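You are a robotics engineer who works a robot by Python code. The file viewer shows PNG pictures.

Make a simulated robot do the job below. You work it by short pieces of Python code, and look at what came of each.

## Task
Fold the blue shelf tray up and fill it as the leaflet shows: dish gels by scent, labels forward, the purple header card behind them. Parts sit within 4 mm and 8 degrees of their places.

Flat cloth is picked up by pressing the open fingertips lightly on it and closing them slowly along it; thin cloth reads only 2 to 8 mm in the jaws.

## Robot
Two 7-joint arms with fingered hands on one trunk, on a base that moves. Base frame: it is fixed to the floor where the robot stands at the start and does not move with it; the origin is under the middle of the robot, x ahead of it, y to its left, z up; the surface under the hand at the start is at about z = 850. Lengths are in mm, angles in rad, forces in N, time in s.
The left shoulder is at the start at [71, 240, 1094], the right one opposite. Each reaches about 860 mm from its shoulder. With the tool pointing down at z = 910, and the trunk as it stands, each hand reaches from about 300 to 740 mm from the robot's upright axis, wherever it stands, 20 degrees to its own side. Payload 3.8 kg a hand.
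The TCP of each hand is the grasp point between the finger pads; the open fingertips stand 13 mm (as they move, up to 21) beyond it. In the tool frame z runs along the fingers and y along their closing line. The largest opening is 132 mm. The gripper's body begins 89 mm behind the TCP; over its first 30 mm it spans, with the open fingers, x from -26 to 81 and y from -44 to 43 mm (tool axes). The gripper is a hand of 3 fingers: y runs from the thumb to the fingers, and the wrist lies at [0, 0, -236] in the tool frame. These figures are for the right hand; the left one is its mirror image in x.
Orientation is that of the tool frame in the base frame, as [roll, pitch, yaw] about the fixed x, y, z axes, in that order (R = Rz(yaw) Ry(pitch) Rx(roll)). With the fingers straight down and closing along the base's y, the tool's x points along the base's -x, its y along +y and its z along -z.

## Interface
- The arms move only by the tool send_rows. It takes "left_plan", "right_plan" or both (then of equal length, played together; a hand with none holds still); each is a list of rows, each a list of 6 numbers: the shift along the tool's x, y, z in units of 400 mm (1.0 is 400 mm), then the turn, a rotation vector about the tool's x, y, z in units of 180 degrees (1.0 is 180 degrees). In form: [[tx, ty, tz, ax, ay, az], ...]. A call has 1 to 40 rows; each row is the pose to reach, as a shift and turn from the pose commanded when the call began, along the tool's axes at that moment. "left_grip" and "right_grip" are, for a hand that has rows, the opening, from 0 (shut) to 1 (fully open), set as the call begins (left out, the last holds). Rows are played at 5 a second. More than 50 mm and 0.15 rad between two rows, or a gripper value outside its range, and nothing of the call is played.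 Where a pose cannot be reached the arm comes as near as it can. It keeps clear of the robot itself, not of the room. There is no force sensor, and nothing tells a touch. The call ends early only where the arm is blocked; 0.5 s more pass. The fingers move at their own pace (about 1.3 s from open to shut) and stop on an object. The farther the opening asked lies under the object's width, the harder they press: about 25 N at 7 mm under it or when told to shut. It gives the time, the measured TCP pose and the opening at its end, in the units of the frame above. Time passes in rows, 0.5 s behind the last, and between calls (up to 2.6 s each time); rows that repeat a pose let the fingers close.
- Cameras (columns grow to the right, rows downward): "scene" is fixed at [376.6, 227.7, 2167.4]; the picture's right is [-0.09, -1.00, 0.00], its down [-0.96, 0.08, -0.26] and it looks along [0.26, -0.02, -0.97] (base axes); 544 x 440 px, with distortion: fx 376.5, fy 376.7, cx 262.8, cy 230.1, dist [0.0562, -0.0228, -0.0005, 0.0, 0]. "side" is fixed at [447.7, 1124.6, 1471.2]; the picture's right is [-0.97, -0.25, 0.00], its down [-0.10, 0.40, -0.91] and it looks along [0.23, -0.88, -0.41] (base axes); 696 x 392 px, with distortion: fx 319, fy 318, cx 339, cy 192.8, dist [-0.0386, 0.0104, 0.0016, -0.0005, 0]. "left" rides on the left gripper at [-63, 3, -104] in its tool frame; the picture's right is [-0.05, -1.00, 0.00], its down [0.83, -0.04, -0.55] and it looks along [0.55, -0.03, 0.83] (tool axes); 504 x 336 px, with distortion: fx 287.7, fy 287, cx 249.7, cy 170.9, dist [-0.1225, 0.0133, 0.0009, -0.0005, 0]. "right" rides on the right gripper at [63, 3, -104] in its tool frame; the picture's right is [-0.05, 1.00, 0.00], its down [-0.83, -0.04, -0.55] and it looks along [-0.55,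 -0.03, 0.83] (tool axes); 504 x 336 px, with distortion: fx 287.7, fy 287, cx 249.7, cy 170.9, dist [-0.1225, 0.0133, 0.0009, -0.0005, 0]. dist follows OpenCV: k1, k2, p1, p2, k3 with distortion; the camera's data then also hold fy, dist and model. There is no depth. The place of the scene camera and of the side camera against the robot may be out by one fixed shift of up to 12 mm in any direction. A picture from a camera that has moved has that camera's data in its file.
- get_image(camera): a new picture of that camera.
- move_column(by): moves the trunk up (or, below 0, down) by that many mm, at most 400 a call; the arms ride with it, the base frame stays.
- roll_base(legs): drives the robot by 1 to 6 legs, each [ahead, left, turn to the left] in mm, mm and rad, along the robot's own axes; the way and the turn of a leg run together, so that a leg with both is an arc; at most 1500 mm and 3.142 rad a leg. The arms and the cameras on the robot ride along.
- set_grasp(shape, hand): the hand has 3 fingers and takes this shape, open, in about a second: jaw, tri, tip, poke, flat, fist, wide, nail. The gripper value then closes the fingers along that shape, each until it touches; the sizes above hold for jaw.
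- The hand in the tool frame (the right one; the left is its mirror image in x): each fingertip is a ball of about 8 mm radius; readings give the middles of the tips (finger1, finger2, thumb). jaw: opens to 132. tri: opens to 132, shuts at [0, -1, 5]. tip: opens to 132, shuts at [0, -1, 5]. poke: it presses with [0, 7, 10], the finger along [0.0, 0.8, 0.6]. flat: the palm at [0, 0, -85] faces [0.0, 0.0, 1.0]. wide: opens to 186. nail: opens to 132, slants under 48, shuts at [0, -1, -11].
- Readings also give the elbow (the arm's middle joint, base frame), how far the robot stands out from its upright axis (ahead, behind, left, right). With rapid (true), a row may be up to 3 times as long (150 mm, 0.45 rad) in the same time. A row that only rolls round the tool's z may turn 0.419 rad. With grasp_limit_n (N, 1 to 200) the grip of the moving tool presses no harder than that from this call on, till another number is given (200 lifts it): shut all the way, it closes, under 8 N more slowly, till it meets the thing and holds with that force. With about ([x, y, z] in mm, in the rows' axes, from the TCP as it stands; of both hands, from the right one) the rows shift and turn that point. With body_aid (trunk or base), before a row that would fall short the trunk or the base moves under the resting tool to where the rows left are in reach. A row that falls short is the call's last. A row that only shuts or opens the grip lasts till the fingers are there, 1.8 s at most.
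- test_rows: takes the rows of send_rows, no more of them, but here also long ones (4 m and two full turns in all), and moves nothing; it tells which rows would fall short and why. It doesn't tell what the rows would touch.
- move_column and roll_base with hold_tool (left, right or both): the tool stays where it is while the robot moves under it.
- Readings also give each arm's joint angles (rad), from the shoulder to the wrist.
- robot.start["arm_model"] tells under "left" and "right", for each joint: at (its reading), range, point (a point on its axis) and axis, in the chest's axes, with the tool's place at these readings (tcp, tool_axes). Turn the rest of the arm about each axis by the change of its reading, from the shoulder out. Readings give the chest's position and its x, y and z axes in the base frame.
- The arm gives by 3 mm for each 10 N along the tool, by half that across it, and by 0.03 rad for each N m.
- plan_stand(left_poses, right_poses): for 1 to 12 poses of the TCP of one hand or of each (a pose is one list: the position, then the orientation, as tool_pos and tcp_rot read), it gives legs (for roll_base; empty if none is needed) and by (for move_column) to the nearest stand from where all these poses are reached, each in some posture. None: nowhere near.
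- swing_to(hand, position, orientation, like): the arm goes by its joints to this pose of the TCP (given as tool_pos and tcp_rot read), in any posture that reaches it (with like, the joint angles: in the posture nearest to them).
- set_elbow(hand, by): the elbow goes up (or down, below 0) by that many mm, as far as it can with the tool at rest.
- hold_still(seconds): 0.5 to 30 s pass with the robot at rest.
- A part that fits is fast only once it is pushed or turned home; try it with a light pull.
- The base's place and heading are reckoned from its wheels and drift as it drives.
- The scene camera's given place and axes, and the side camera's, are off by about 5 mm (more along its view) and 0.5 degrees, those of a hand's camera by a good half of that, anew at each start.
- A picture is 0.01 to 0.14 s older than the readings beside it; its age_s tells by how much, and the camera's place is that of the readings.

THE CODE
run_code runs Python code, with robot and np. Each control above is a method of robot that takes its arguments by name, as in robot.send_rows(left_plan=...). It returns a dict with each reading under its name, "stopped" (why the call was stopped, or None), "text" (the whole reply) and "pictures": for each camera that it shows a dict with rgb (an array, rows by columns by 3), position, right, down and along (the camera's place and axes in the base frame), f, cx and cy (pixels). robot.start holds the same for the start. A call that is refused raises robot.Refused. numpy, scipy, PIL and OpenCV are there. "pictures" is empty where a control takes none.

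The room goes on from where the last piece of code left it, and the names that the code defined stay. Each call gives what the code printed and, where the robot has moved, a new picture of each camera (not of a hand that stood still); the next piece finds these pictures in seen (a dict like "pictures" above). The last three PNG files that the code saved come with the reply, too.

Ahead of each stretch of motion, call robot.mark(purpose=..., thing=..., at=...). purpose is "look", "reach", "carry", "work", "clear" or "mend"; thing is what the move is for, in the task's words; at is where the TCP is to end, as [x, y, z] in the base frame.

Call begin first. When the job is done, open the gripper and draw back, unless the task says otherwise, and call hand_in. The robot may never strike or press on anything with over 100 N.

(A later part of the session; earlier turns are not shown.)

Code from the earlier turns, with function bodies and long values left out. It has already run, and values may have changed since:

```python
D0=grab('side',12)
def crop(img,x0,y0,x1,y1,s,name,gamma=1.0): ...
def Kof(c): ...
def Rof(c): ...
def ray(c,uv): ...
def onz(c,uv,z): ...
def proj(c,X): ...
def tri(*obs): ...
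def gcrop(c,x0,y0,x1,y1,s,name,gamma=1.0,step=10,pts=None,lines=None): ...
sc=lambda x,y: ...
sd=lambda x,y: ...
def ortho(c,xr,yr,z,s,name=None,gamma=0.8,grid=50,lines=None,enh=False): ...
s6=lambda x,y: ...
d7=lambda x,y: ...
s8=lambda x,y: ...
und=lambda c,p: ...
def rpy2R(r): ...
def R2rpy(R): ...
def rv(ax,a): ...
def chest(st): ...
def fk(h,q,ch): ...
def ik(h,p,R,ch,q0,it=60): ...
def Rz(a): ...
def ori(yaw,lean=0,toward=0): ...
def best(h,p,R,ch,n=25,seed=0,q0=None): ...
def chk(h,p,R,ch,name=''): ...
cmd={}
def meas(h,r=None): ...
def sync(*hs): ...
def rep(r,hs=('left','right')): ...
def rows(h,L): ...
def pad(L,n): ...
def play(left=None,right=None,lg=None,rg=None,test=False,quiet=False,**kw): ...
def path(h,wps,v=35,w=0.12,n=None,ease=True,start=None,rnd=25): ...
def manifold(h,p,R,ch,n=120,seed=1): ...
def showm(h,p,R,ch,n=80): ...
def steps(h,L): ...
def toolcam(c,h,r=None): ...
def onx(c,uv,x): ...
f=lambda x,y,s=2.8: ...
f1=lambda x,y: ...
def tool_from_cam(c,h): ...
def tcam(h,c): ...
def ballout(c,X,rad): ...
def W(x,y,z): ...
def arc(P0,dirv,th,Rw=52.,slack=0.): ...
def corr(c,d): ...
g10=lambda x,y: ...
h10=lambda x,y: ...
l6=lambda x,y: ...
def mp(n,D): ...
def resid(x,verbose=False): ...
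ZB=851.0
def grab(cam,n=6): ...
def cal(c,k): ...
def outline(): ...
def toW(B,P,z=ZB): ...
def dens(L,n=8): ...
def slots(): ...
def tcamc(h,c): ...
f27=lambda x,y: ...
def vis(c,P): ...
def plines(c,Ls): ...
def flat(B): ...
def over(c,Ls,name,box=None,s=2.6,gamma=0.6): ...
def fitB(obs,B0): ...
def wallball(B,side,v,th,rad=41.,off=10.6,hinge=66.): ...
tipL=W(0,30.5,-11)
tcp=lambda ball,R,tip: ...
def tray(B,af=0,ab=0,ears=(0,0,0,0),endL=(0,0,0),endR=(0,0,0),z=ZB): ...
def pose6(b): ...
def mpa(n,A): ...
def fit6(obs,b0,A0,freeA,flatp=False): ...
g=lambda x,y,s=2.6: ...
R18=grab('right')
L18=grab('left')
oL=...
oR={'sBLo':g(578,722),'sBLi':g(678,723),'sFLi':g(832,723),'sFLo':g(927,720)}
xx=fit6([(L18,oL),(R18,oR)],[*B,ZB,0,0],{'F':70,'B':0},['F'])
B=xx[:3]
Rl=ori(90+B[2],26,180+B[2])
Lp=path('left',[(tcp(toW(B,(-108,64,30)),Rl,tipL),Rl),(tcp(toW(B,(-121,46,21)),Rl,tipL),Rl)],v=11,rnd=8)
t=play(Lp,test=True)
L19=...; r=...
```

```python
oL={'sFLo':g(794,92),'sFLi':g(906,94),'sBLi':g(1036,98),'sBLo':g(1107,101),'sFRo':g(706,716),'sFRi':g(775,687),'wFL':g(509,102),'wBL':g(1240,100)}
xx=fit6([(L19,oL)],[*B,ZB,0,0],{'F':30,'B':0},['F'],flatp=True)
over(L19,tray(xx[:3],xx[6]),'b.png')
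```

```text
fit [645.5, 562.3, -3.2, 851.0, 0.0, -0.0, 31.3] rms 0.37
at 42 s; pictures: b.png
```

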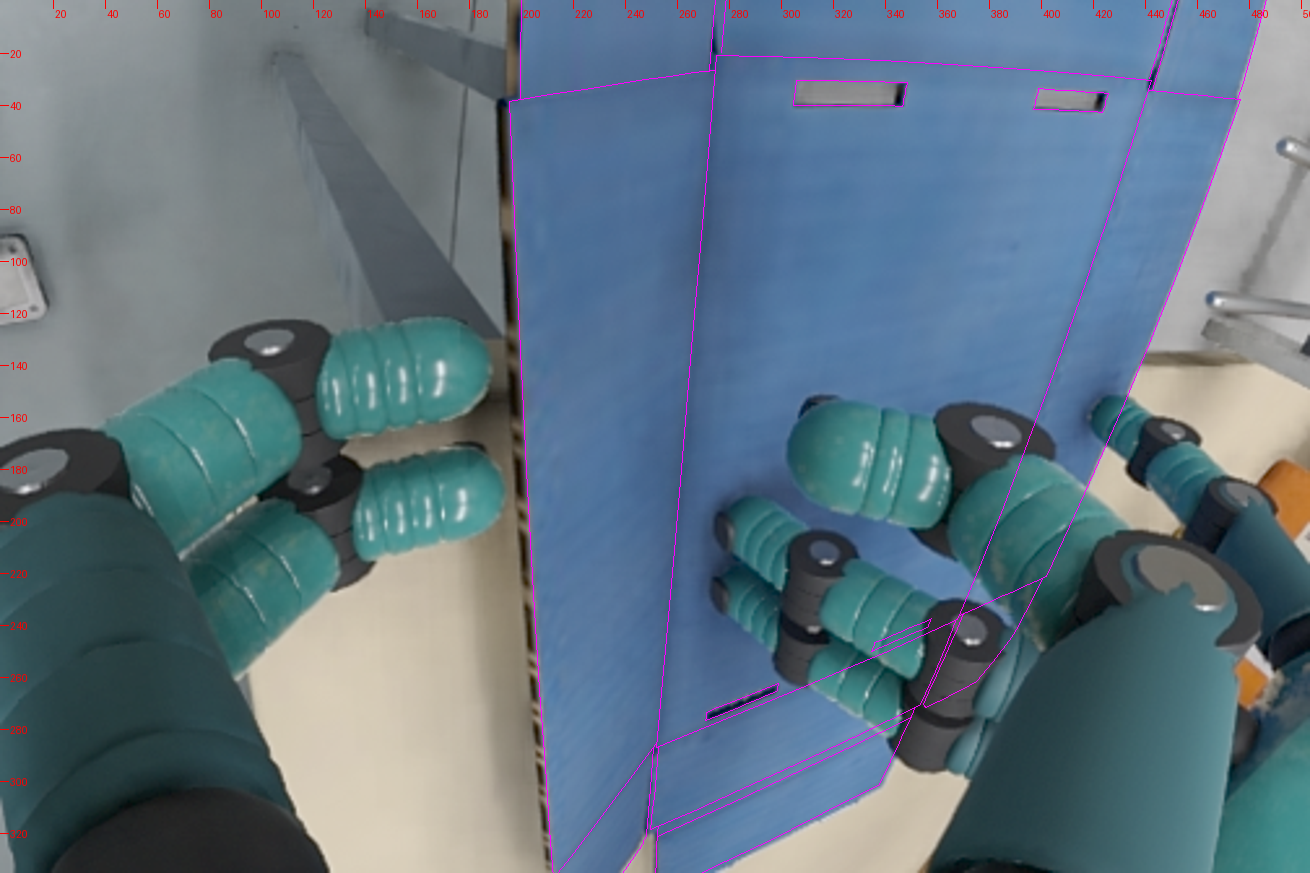

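```python
B=xx[:3]; Rl=ori(90+B[2],26,180+B[2]); Rr=ori(90+B[2])
pr=lambda u,v,z:(toW(B,(u,v,z-ZB))-W(1,1,0),Rr)
p0=cmd['right'][0]
Rp=[(p0+W(0,0,5),cmd['right'][1]),(p0+W(3,0,9),cmd['right'][1]),pr(38,-14,870),pr(41,-14,866),pr(41,-14,860),pr(41,-14,857)]
Lp=path('left',[(tcp(wallball(B,-1,46,28,rad=45),Rl,tipL),Rl)],n=6)
Lp+=[(tcp(wallball(B,-1,46,t,rad=44),Rl,tipL),Rl) for t in (36,48,60,72,84,96,108,118,126,132)]
robot.mark(purpose='work',thing='front wall of the blue shelf tray',at=list(Lp[-1][0]))
t=play(Lp,Rp,test=True)
if t['text'].startswith('every'):
    r=play(Lp,Rp); print(r['left_fingertips'])
    R20=grab('right'); L20=grab('left')
    over(R20,tray(B,125),'a.png'); over(L20,tray(B,125),'b.png')
```

```text
every row is in reach
left fingertips at the last pose, as now bent (base frame): [[604.0, 622.0, 890.0], [603.0, 598.0, 891.0], [659.0, 607.0, 920.0]]
right fingertips at the last pose, as now bent (base frame): [[611.0, 537.0, 853.0], [611.0, 561.0, 853.0], [760.0, 540.0, 854.0]]
t 46.2 stopped None
  left [632.2 608.8 896.4] err [-3.7 -0.1  2.1] rot [ 0.   0.1 -0.5] gap 43.2 q [1.69, 0.98, -1.1, 2.08, -2.04, 1.57, 1.38] elb [469.9, 904.0, 1084.9]
  right [685.1 545.7 864.5] err [0.5 0.7 7.5] rot [ 0.2  0.1 -0.2] gap 131.5 q [1.92, 0.42, -1.24, 1.06, 1.51, -1.59, -2.03] elb [517.2, 300.9, 1095.9]
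[[-11.9, 28.6, -12.4], [12.4, 28.7, -11.9], [0.4, -32.0, -11.7]]
at 46 s; pictures: scene, right, left, side, a.png, b.png
```

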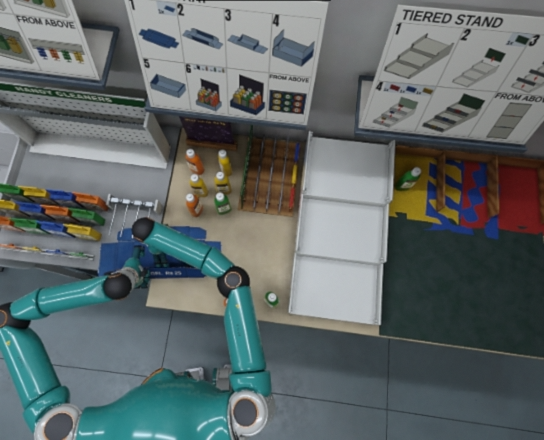

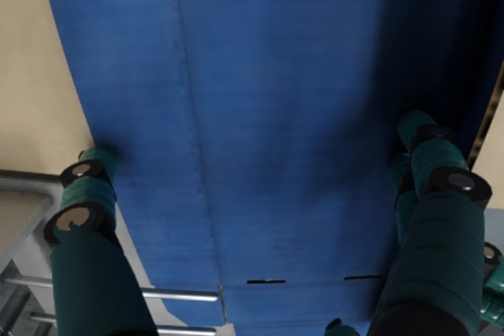

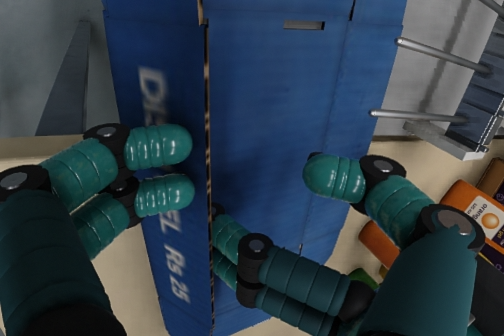

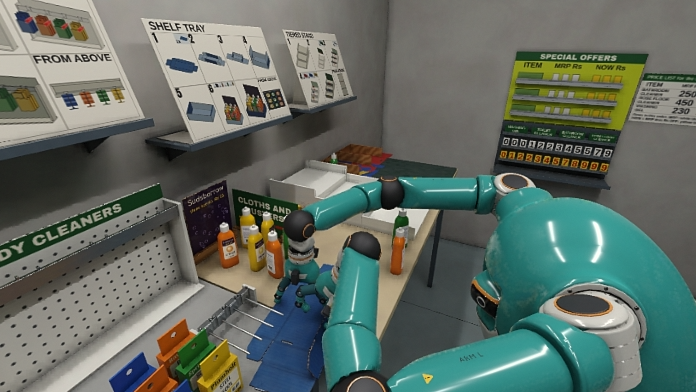

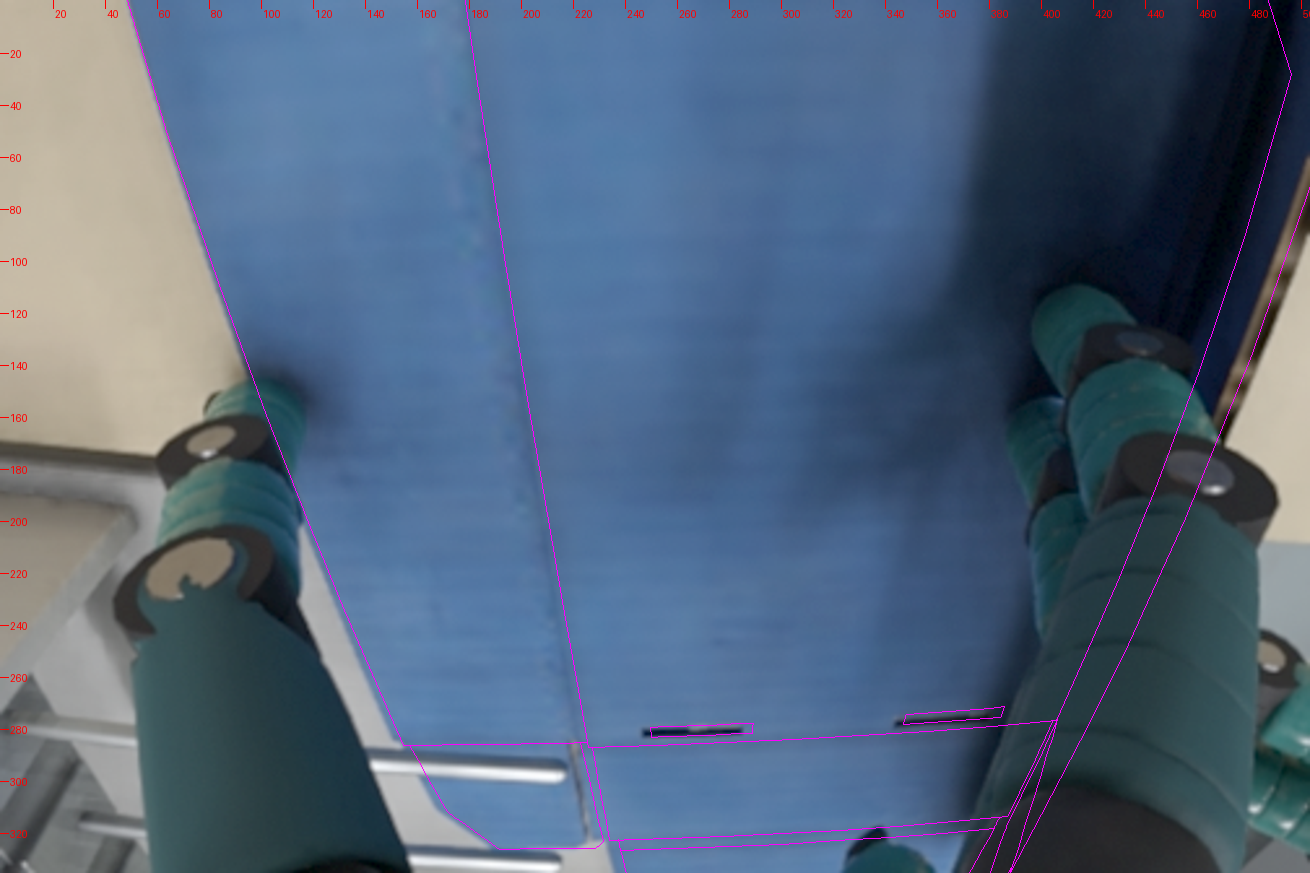

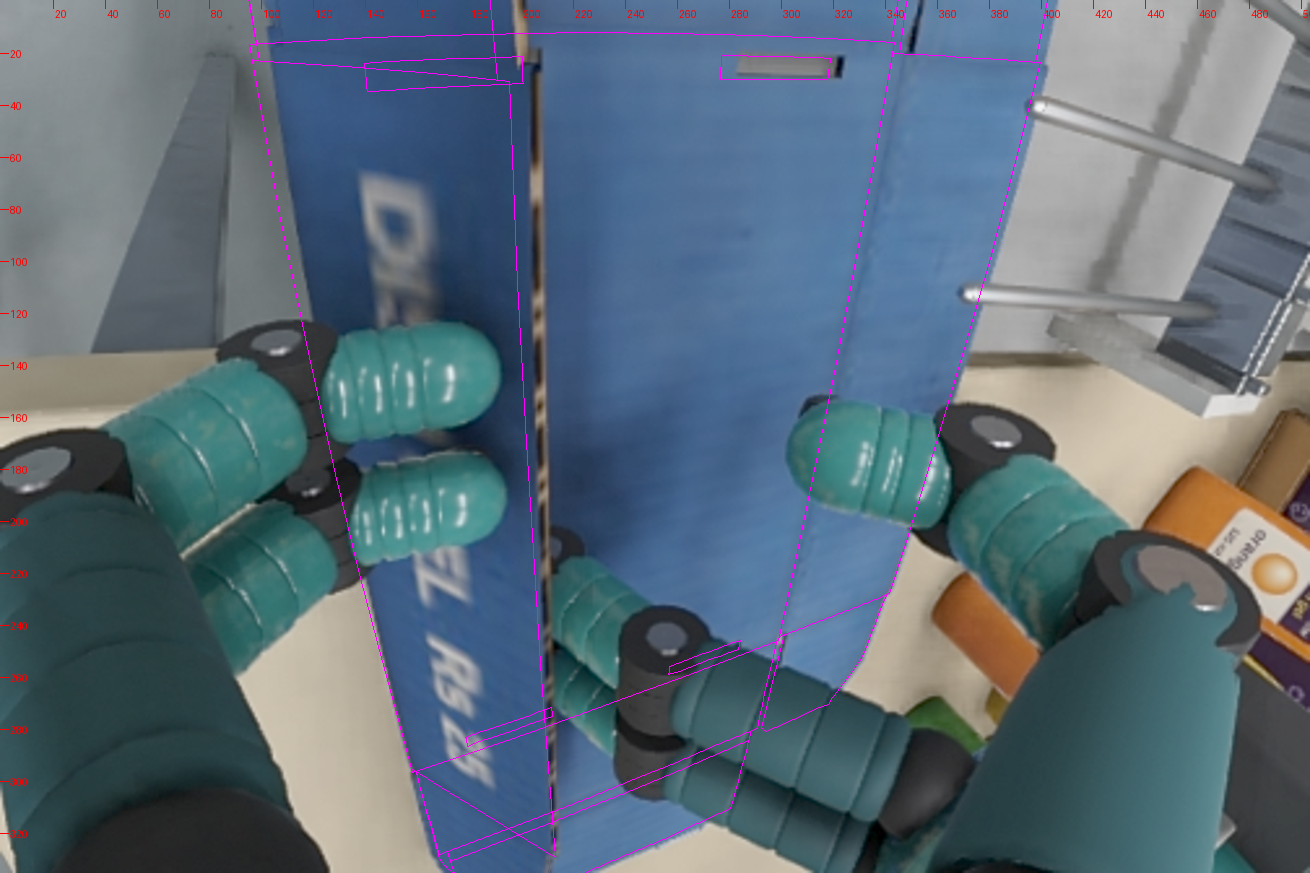

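```python
Rl0=ori(90+B[2])
Lp=path('left',[(tcp(wallball(B,-1,46,108,rad=44),ori(90+B[2],20,180+B[2]),tipL),ori(90+B[2],20,180+B[2])),(toW(B,(-66,46,30)),Rl0)],v=12,w=0.08,rnd=8)
t=play(Lp,test=True)
if t['text'].startswith('every'):
    r=play(Lp); print(r['left_fingertips'])
    R21=grab('right'); L21=grab('left')
    over(R21,tray(B,90),'a.png'); over(L21,tray(B,90),'b.png')
```

```text
every row is in reach
left fingertips at the last pose, as now bent (base frame): [[553.0, 625.0, 894.0], [552.0, 601.0, 894.0], [613.0, 610.0, 894.0]]
t 48.3 stopped None
  left [580.4 611.6 881.8] err [-1.8 -0.3  0.8] rot [-0.1  0.1 -0.2] gap 43.3 q [1.7, 0.93, -1.07, 1.89, -1.61, 1.69, 1.26] elb [479.5, 892.3, 1084.9]
[[-12.0, 30.5, -11.7], [11.9, 30.4, -10.1], [0.4, -32.0, -11.7]]
at 48 s; pictures: scene, left, side, a.png, b.png
```

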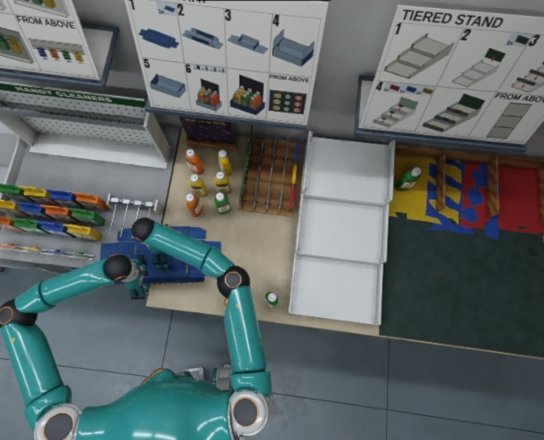

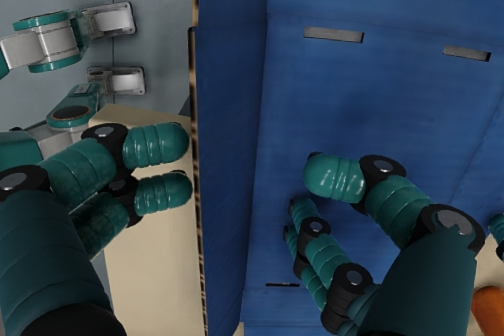

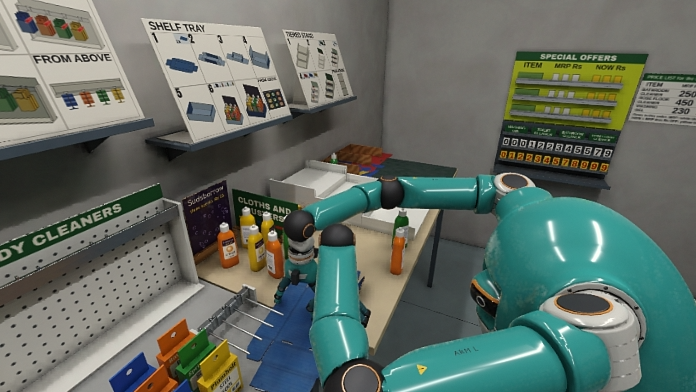

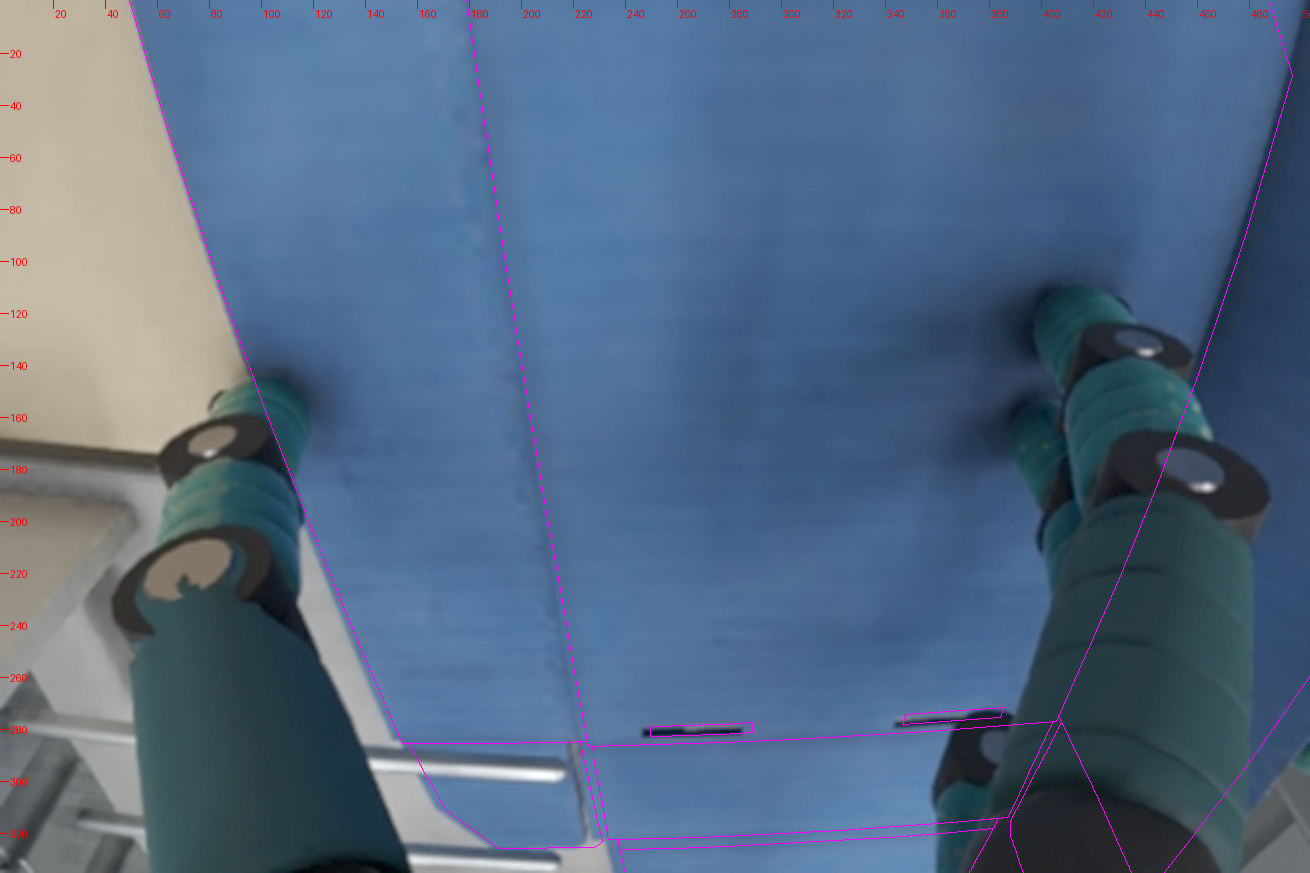

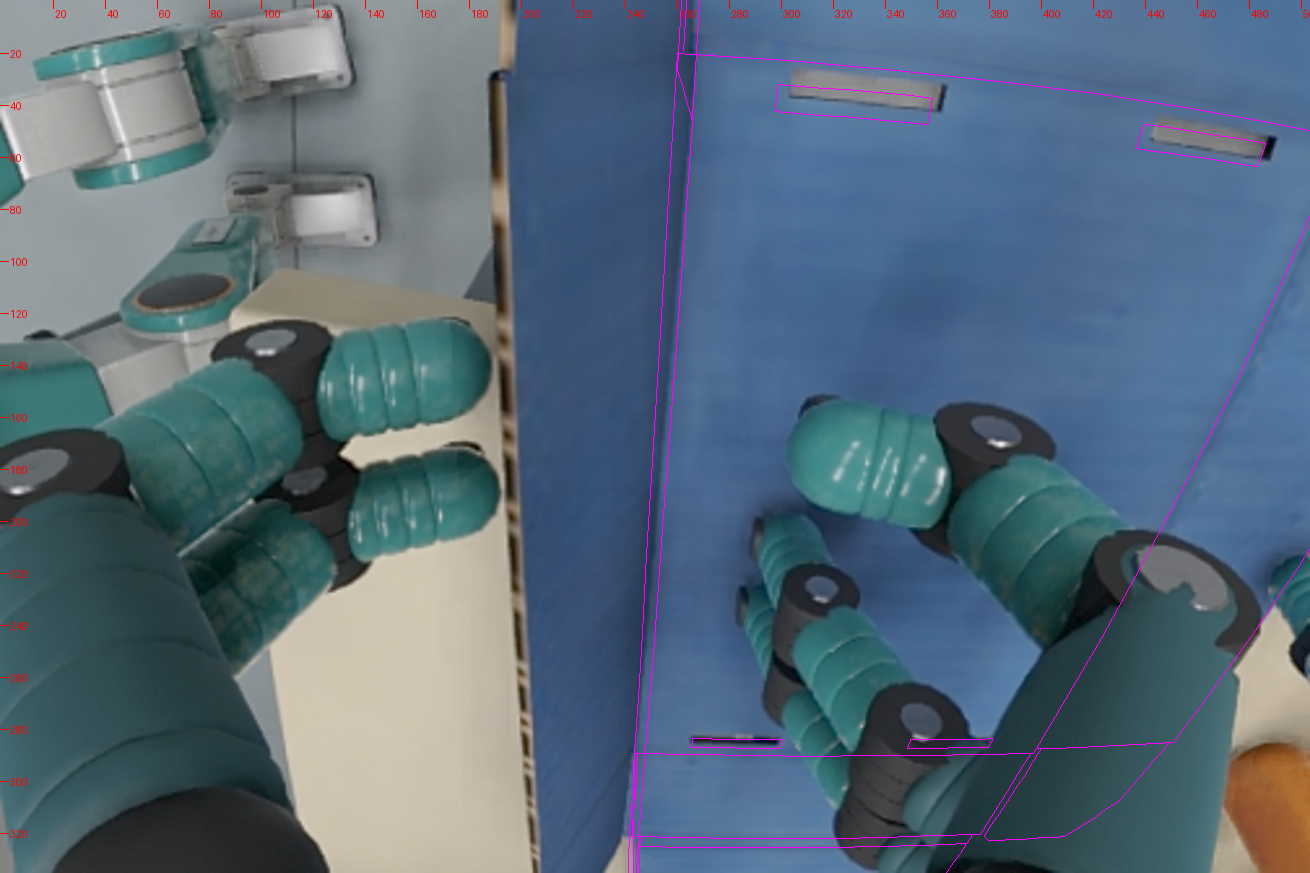

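```python
oL={'sFLo':g(790,82),'sFLi':g(945,99),'sBLi':g(1151,129),'sBLo':g(1275,149),'sFRo':g(690,740),'sFRi':g(780,740),'wFL':g(510,72)}
xx=fit6([(L21,oL)],[*B,ZB,0,0],{'F':60,'B':0},['F'],flatp=True)
oL={'sBLi':g(737,66),'sBLo':g(843,67),'wFL':g(541,50),'wBL':g(1047,67)}
oR={'sBLo':g(642,733),'sBLi':g(742,730),'sFLi':g(894,724)}
x2=fit6([(L20,oL),(R20,oR)],[*B,ZB,0,0],{'F':120,'B':0},['F'],flatp=True)
over(L21,tray(xx[:3],xx[6]),'b.png')
```

```text
fit [646.4, 564.3, -4.1, 851.0, -0.0, 0.0, 64.1] rms 0.53
fit [645.8, 564.3, -5.0, 851.0, 0.0, -0.0, 127.0] rms 0.96
at 48 s; pictures: b.png
```

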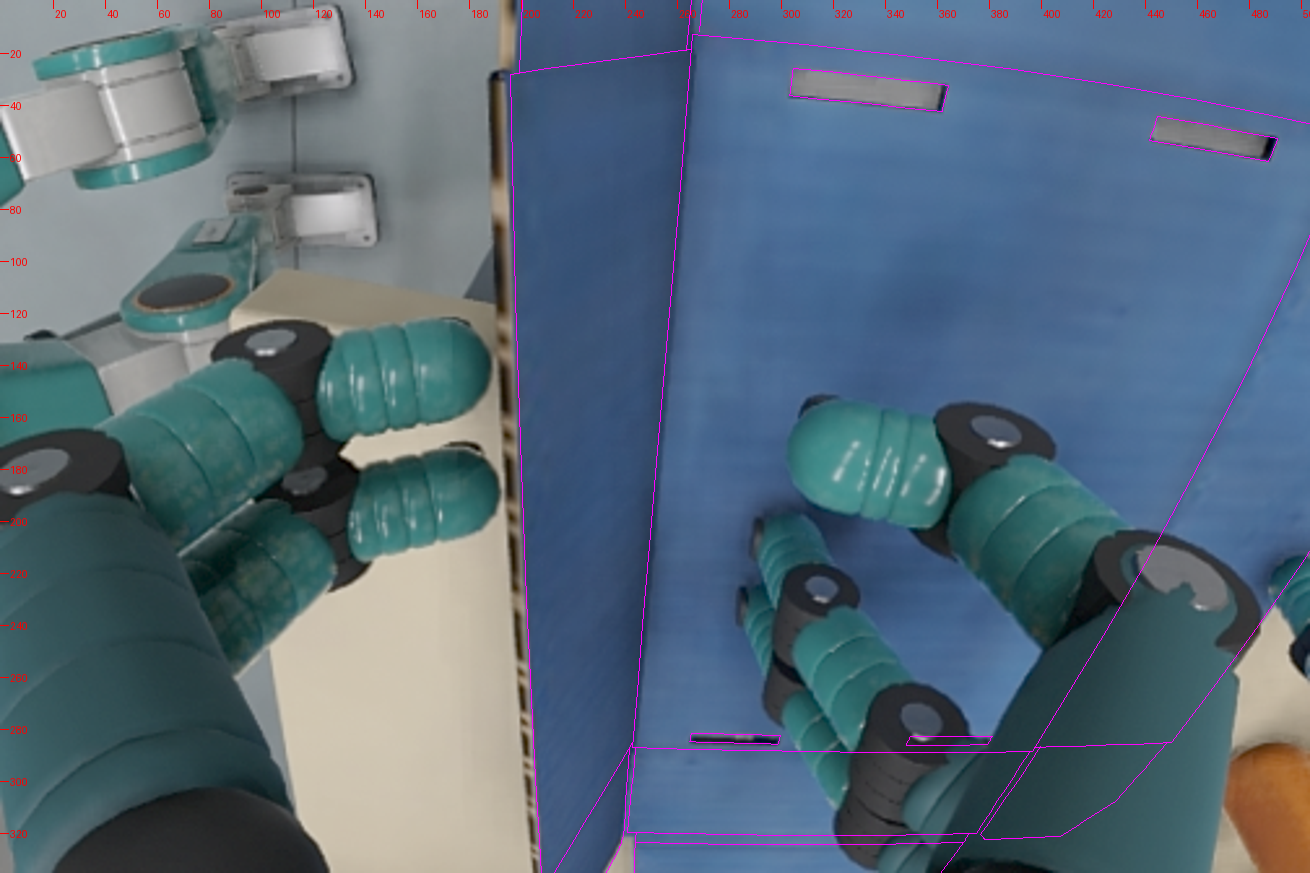

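```python
B=xx[:3]; Rr=ori(90+B[2]); p0=cmd['right'][0]
Rp=[(p0+W(0,0,7),cmd['right'][1]),(p0+W(5,0,13),cmd['right'][1]),pr(60,-18,871),pr(74,-20,870),pr(77,-20,866),pr(77,-20,860),pr(77,-20,857.5)]
Rl=ori(90+B[2],14,180+B[2]); tipL=W(0,30.5,-11)
Lp=path('left',[(tcp(wallball(B,-1,46,64,rad=44),Rl,tipL),Rl)],n=6)
Lp+=[(tcp(wallball(B,-1,46,t,rad=44),Rl,tipL),Rl) for t in (74,90,106,120,133,145,155,163)]
robot.mark(purpose='work',thing='front wall of the blue shelf tray',at=list(Lp[-1][0]))
t=play(Lp,Rp,test=True)
if t['text'].startswith('every'):
    r=play(Lp,Rp); print(r['left_fingertips'])
    R22=grab('right'); L22=grab('left')
    over(R22,tray(B,155),'a.png'); over(L22,tray(B,155),'b.png')
```

```text
every row is in reach
left fingertips at the last pose, as now bent (base frame): [[623.0, 624.0, 875.0], [622.0, 600.0, 874.0], [682.0, 607.0, 891.0]]
right fingertips at the last pose, as now bent (base frame): [[647.0, 531.0, 853.0], [649.0, 555.0, 854.0], [796.0, 532.0, 854.0]]
t 51.6 stopped None
  left [650.3 608.7 879.6] err [-4.6 -1.1  8.9] rot [ 0.   0.2 -0.4] gap 44.5 q [1.7, 0.92, -1.1, 1.82, -1.85, 1.57, 1.18] elb [480.0, 887.5, 1081.1]
  right [720.1 535.5 863.1] err [-0.6 -2.3  5.6] rot [0.3 0.8 0. ] gap 131.4 q [1.94, 0.34, -1.23, 0.8, 1.5, -1.59, -2.2] elb [511.3, 325.8, 1096.9]
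[[-12.1, 29.2, -11.5], [11.1, 29.9, -12.7], [0.4, -32.0, -11.7]]
at 52 s; pictures: scene, right, left, side, a.png, b.png
```

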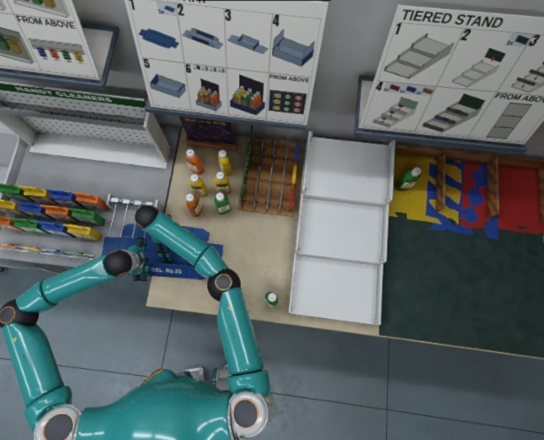

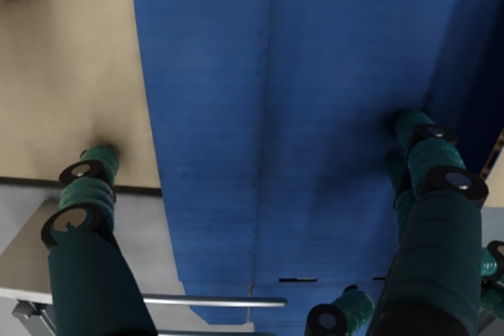

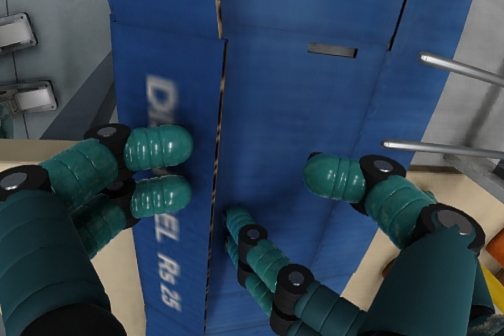

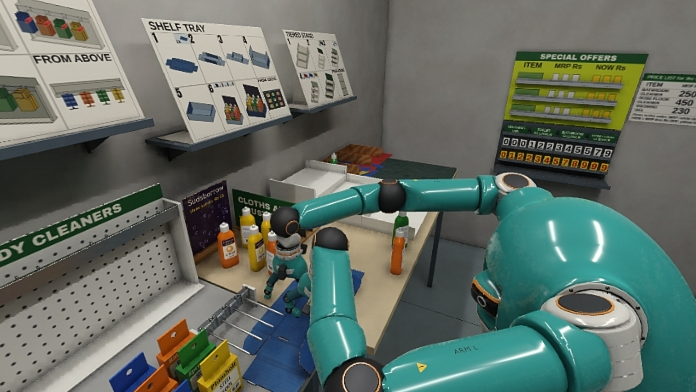

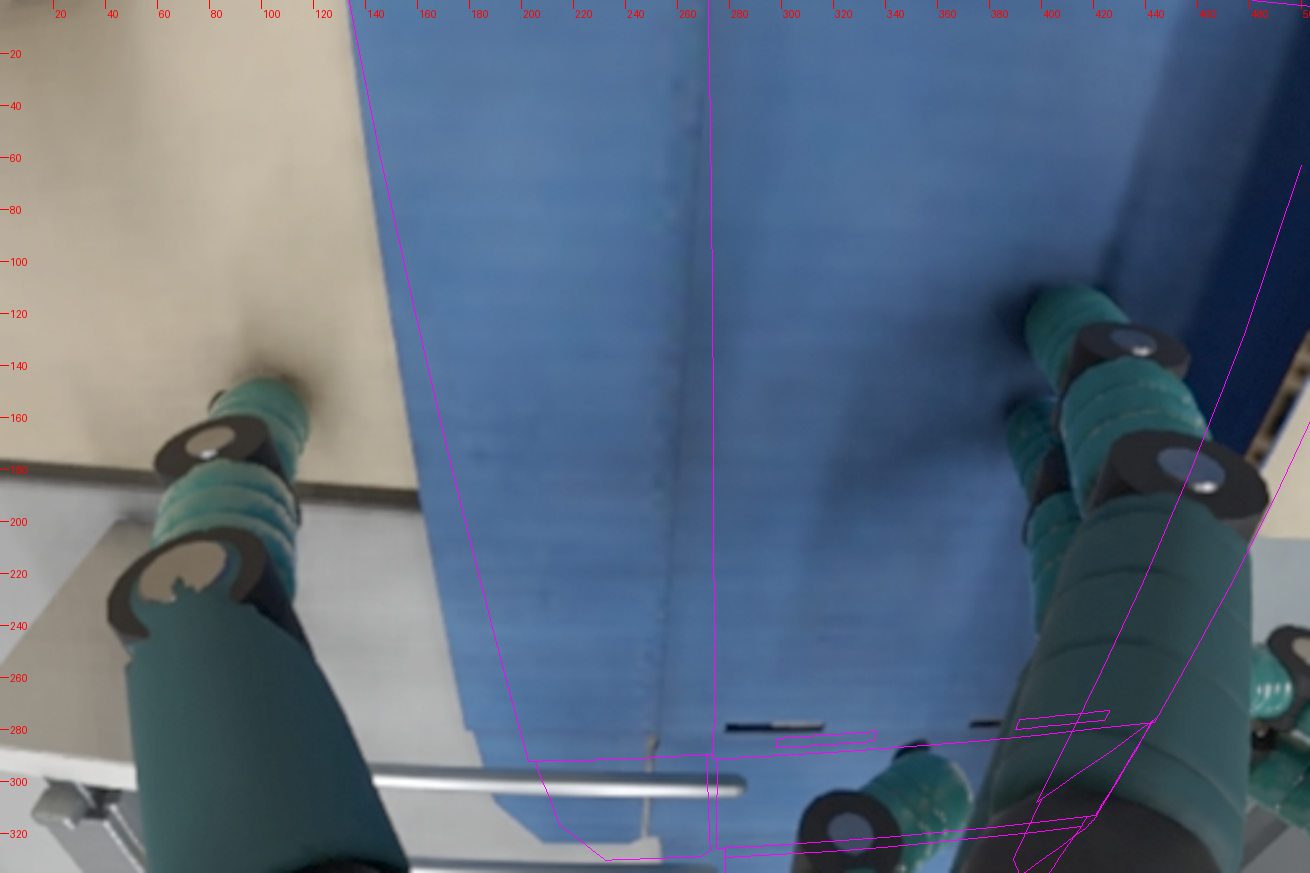

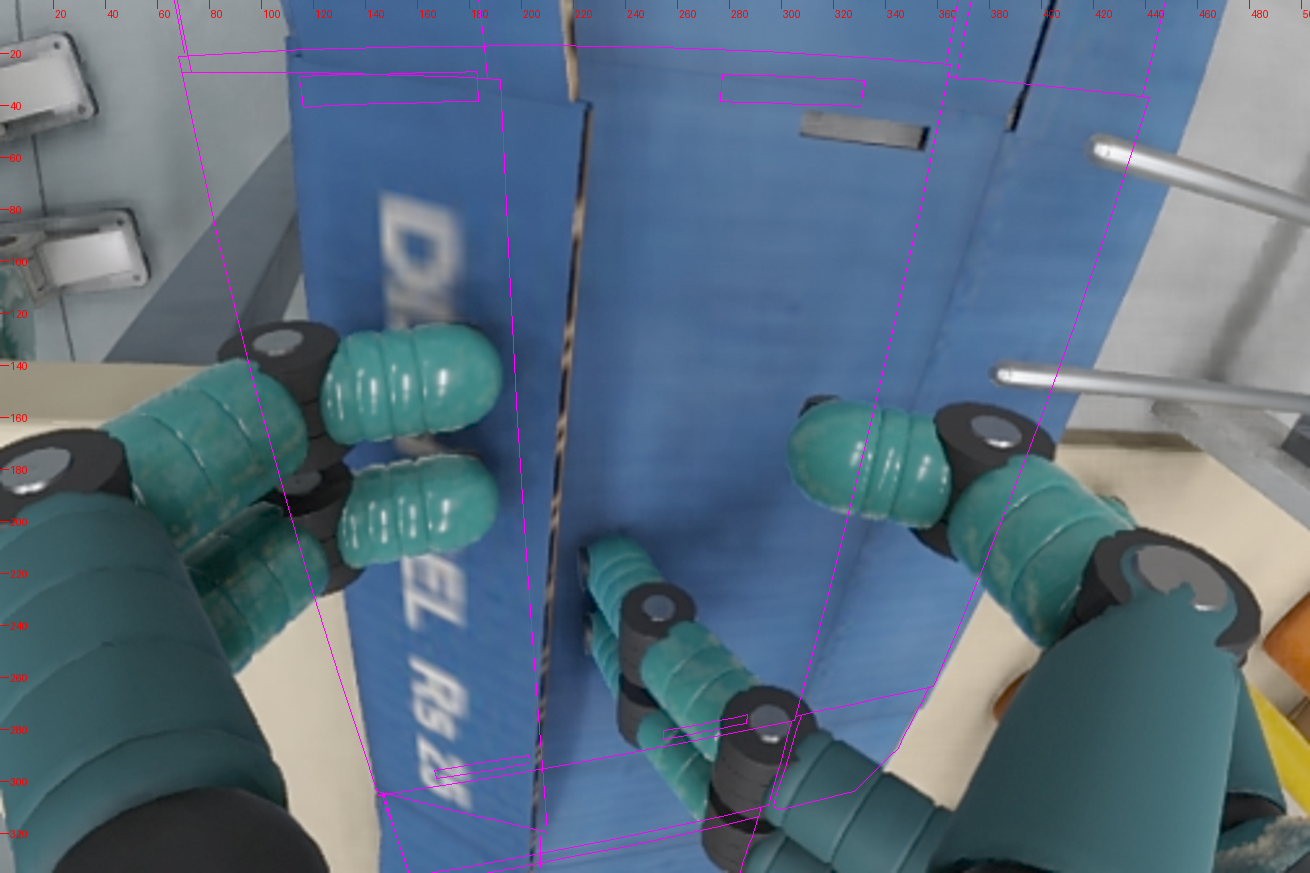

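```python
oL={'sBLi':g(801,124),'sBLo':g(928,139),'wFL':g(592,105)}
oR={'sBLo':g(725,727),'sBLi':g(825,726),'sFLi':g(971,724),'wBL':g(466,731)}
x2=fit6([(L22,oL),(R22,oR)],[*B,ZB,0,0],{'F':140,'B':0},['F'],flatp=True)
x3=fit6([(L22,oL),(R22,oR)],[*B,ZB,0,0],{'F':140,'B':0},['F'])
over(L22,tray(x2[:3],x2[6]),'b.png')
p,R=meas('left'); print((p+R@tipL-toW(x2,(0,0)))@Rz(x2[2]))
```

```text
fit [653.9, 559.9, -8.9, 851.0, 0.0, 0.0, 144.9] rms 0.92
fit [655.8, 559.0, -7.7, 856.5, -2.9, 1.2, 142.6] rms 0.77
[-43.2  45.3  32. ]
at 52 s; pictures: b.png
```

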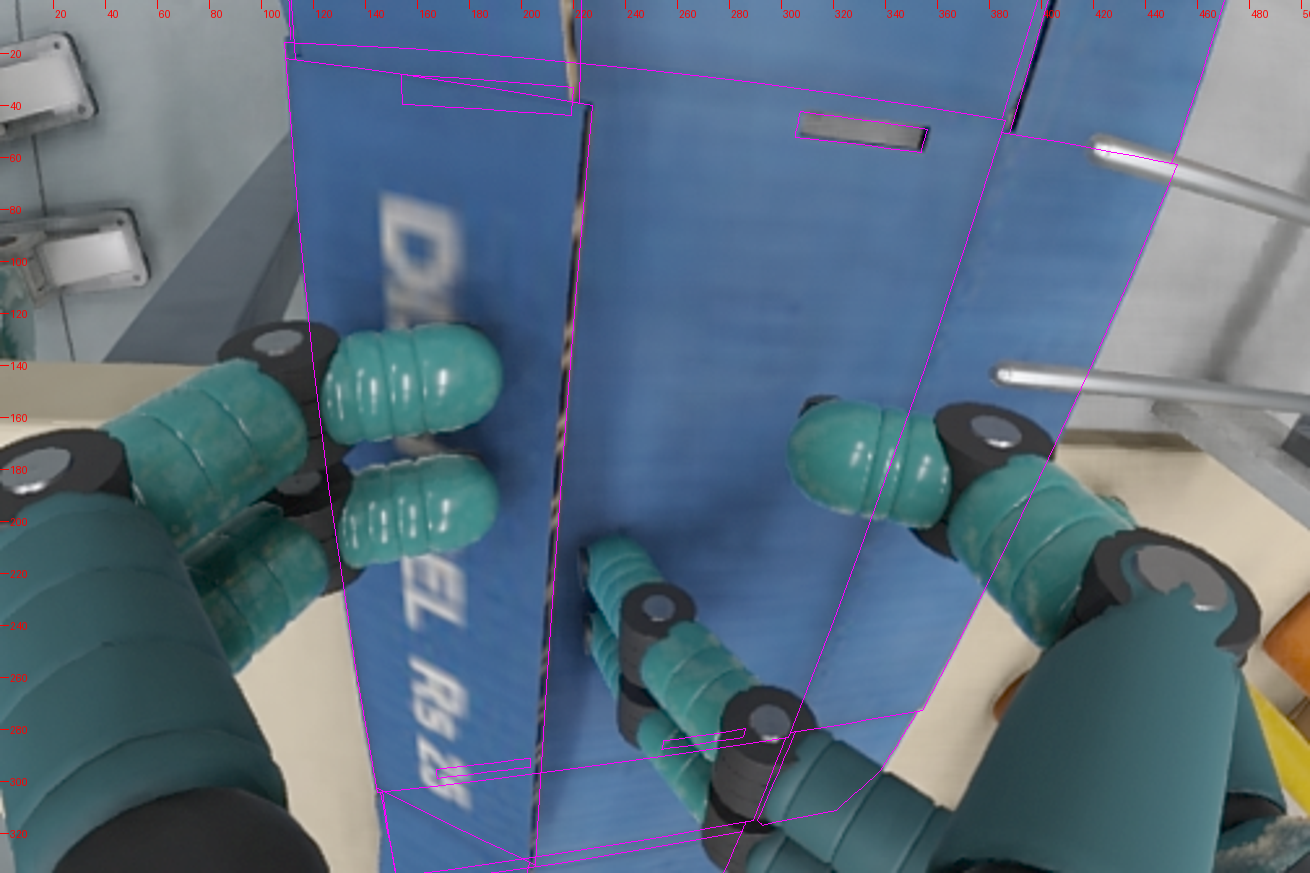

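```python
B=x2[:3]
Lp=[(tcp(wallball(B,-1,45,t,rad=rd,off=4.0),Rl,tipL),Rl) for t,rd in ((148,41),(153,44),(159,46),(163,46),(167,46),(170,46))]
print(cmd['left'][0],[p for p,_ in Lp])
p0=cmd['right'][0]
Rp=[(p0,Rr)]*3+[(p0+W(1,0,8),Rr),(p0+W(8,0,20),Rr),(p0+W(10,-4,30),Rr)]
r=play(Lp,Rp); print(r['left_fingertips'])
R23=grab('right'); L23=grab('left')
over(R23,tray(B,170),'a.png'); over(L23,tray(B,170),'b.png')
```

```text
[654.9 609.8 870.7] [array([660. , 607.1, 872.8]), array([664.7, 606.4, 871.2]), array([668.8, 605.8, 867.9]), array([670.1, 605.6, 865. ]), array([671.2, 605.4, 862. ]), array([671.8, 605.3, 859.6])]
t 53.3 stopped None
  left [670.9 603.  871. ] err [-0.9 -2.3 11.4] rot [-0.5 -0.1 -0.4] gap 41.9 q [1.7, 0.88, -1.1, 1.74, -1.87, 1.54, 1.13] elb [482.2, 878.7, 1074.7]
  right [732.3 533.  889.5] err [ 1.6 -0.8  2. ] rot [ 0.2 -0.1  0. ] gap 131.1 q [1.99, 0.33, -1.21, 0.73, 1.5, -1.62, -2.24] elb [510.7, 335.6, 1109.1]
[[-12.4, 31.9, -11.2], [12.2, 25.1, -12.6], [0.4, -32.0, -11.7]]
at 53 s; pictures: scene, right, left, side, a.png, b.png
```

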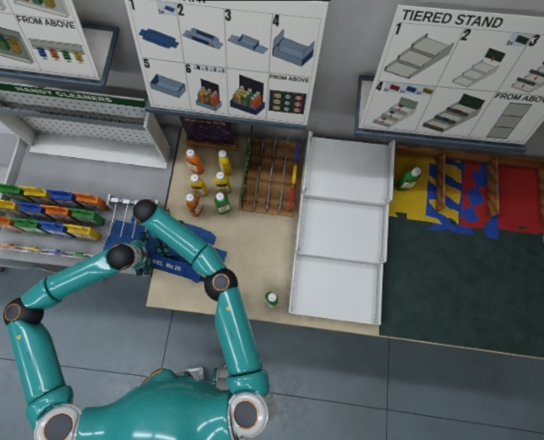

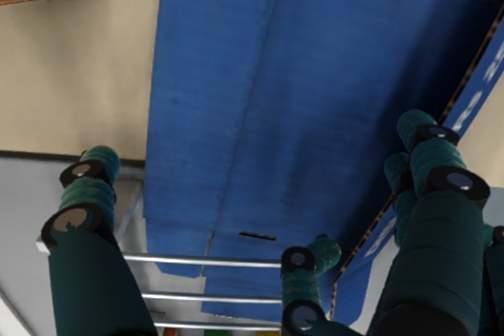

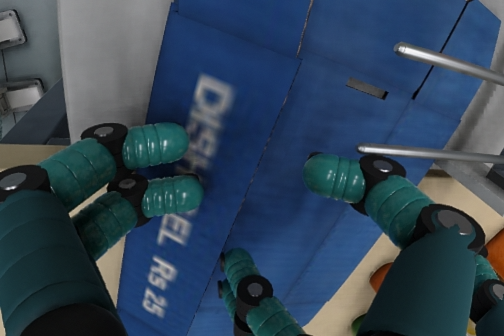

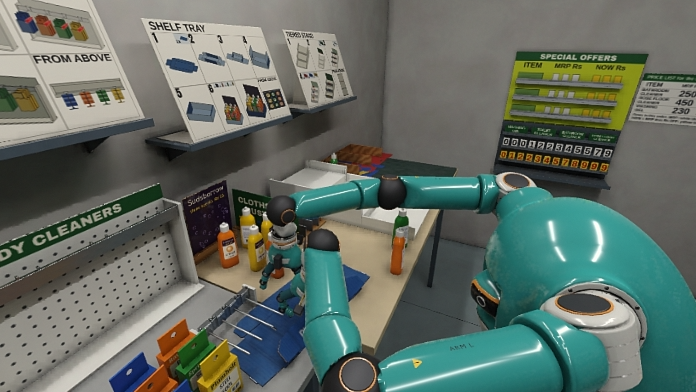

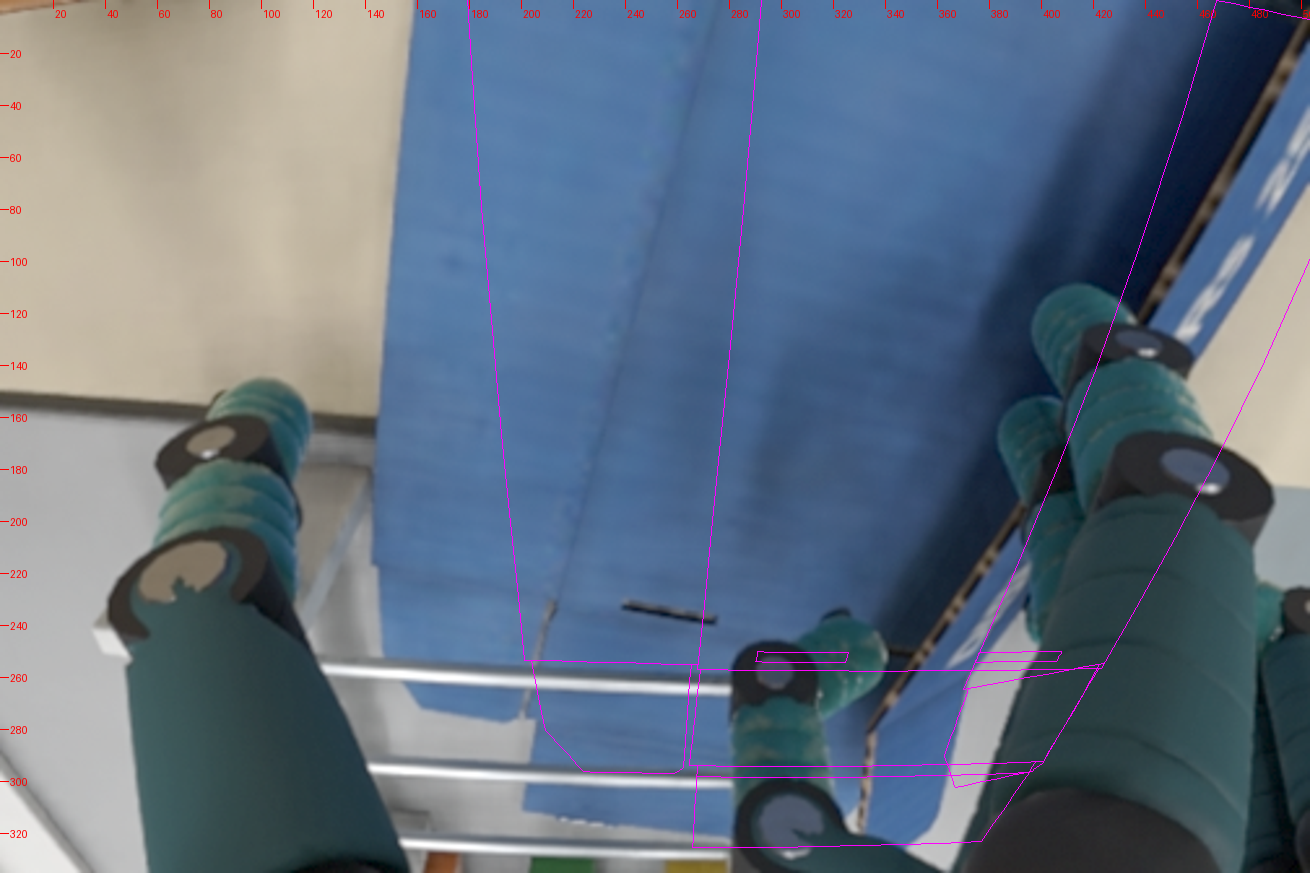

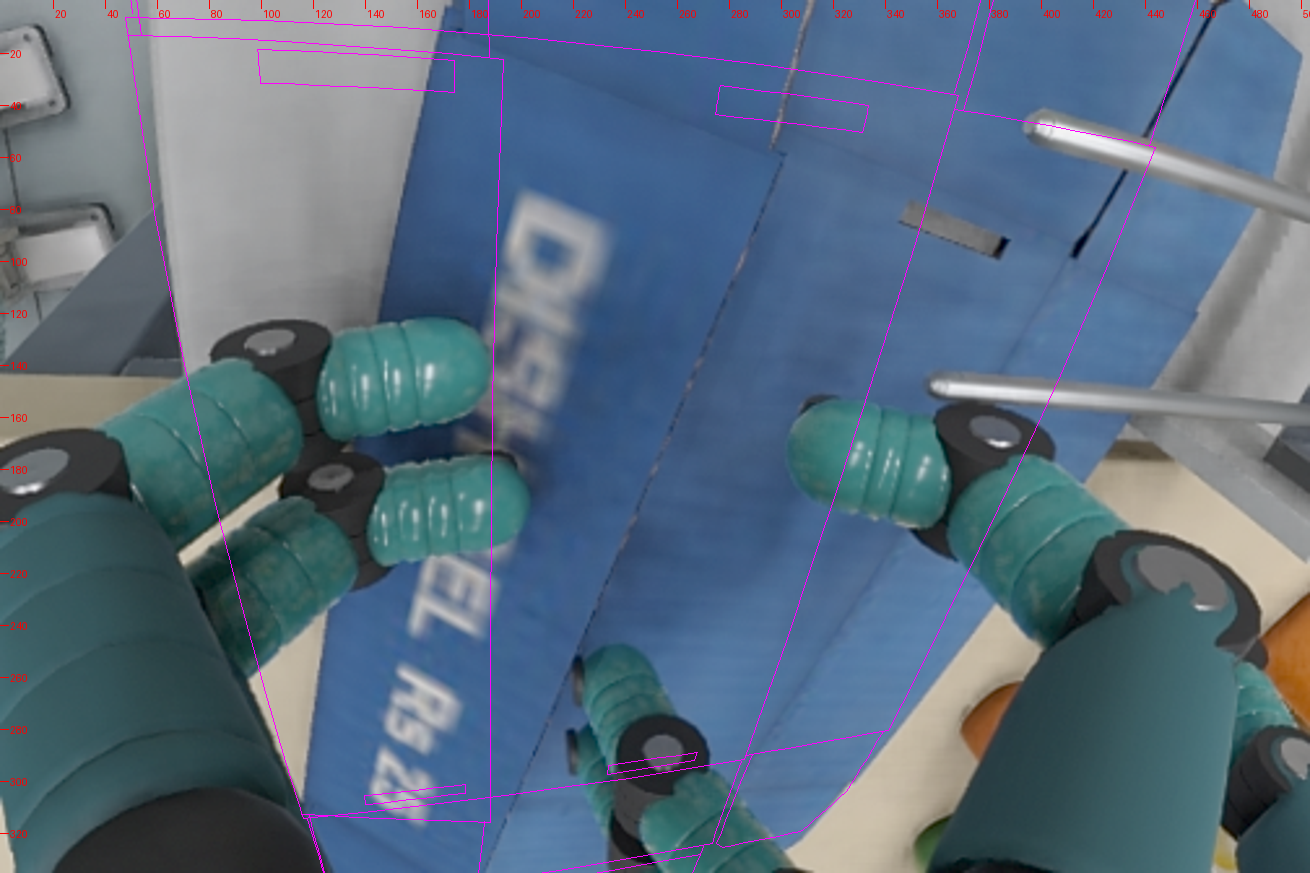

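```python
oL={'sBLi':g(904,211),'sBLo':g(1005,248),'wFL':g(785,154),'wBL':g(1197,312)}
oR={'sBLo':g(622,604),'sBLi':g(717,621),'wBL':g(372,565)}
x2=fit6([(L23,oL),(R23,oR)],[670,550,-18,ZB,0,0],{'F':145,'B':0},['F'],flatp=True)
over(L23,tray(x2[:3],x2[6]),'b.png'); over(R23,tray(x2[:3],x2[6]),'a.png')
p,R=meas('left'); print((p+R@tipL-toW(x2,(0,0)))@Rz(x2[2]))
S23=grab('scene'); D23=grab('side')
a=np.hstack([D0['rgb'][270:392,180:330],D23['rgb'][270:392,180:330]]); crop(a,0,0,300,122,4.5,'c.png',0.7)
```

```text
fit [673.7, 547.9, -21.4, 851.0, -0.0, 0.0, 150.9] rms 0.58
[-53.6  40.9  23.2]
at 53 s; pictures: b.png, a.png, c.png
```

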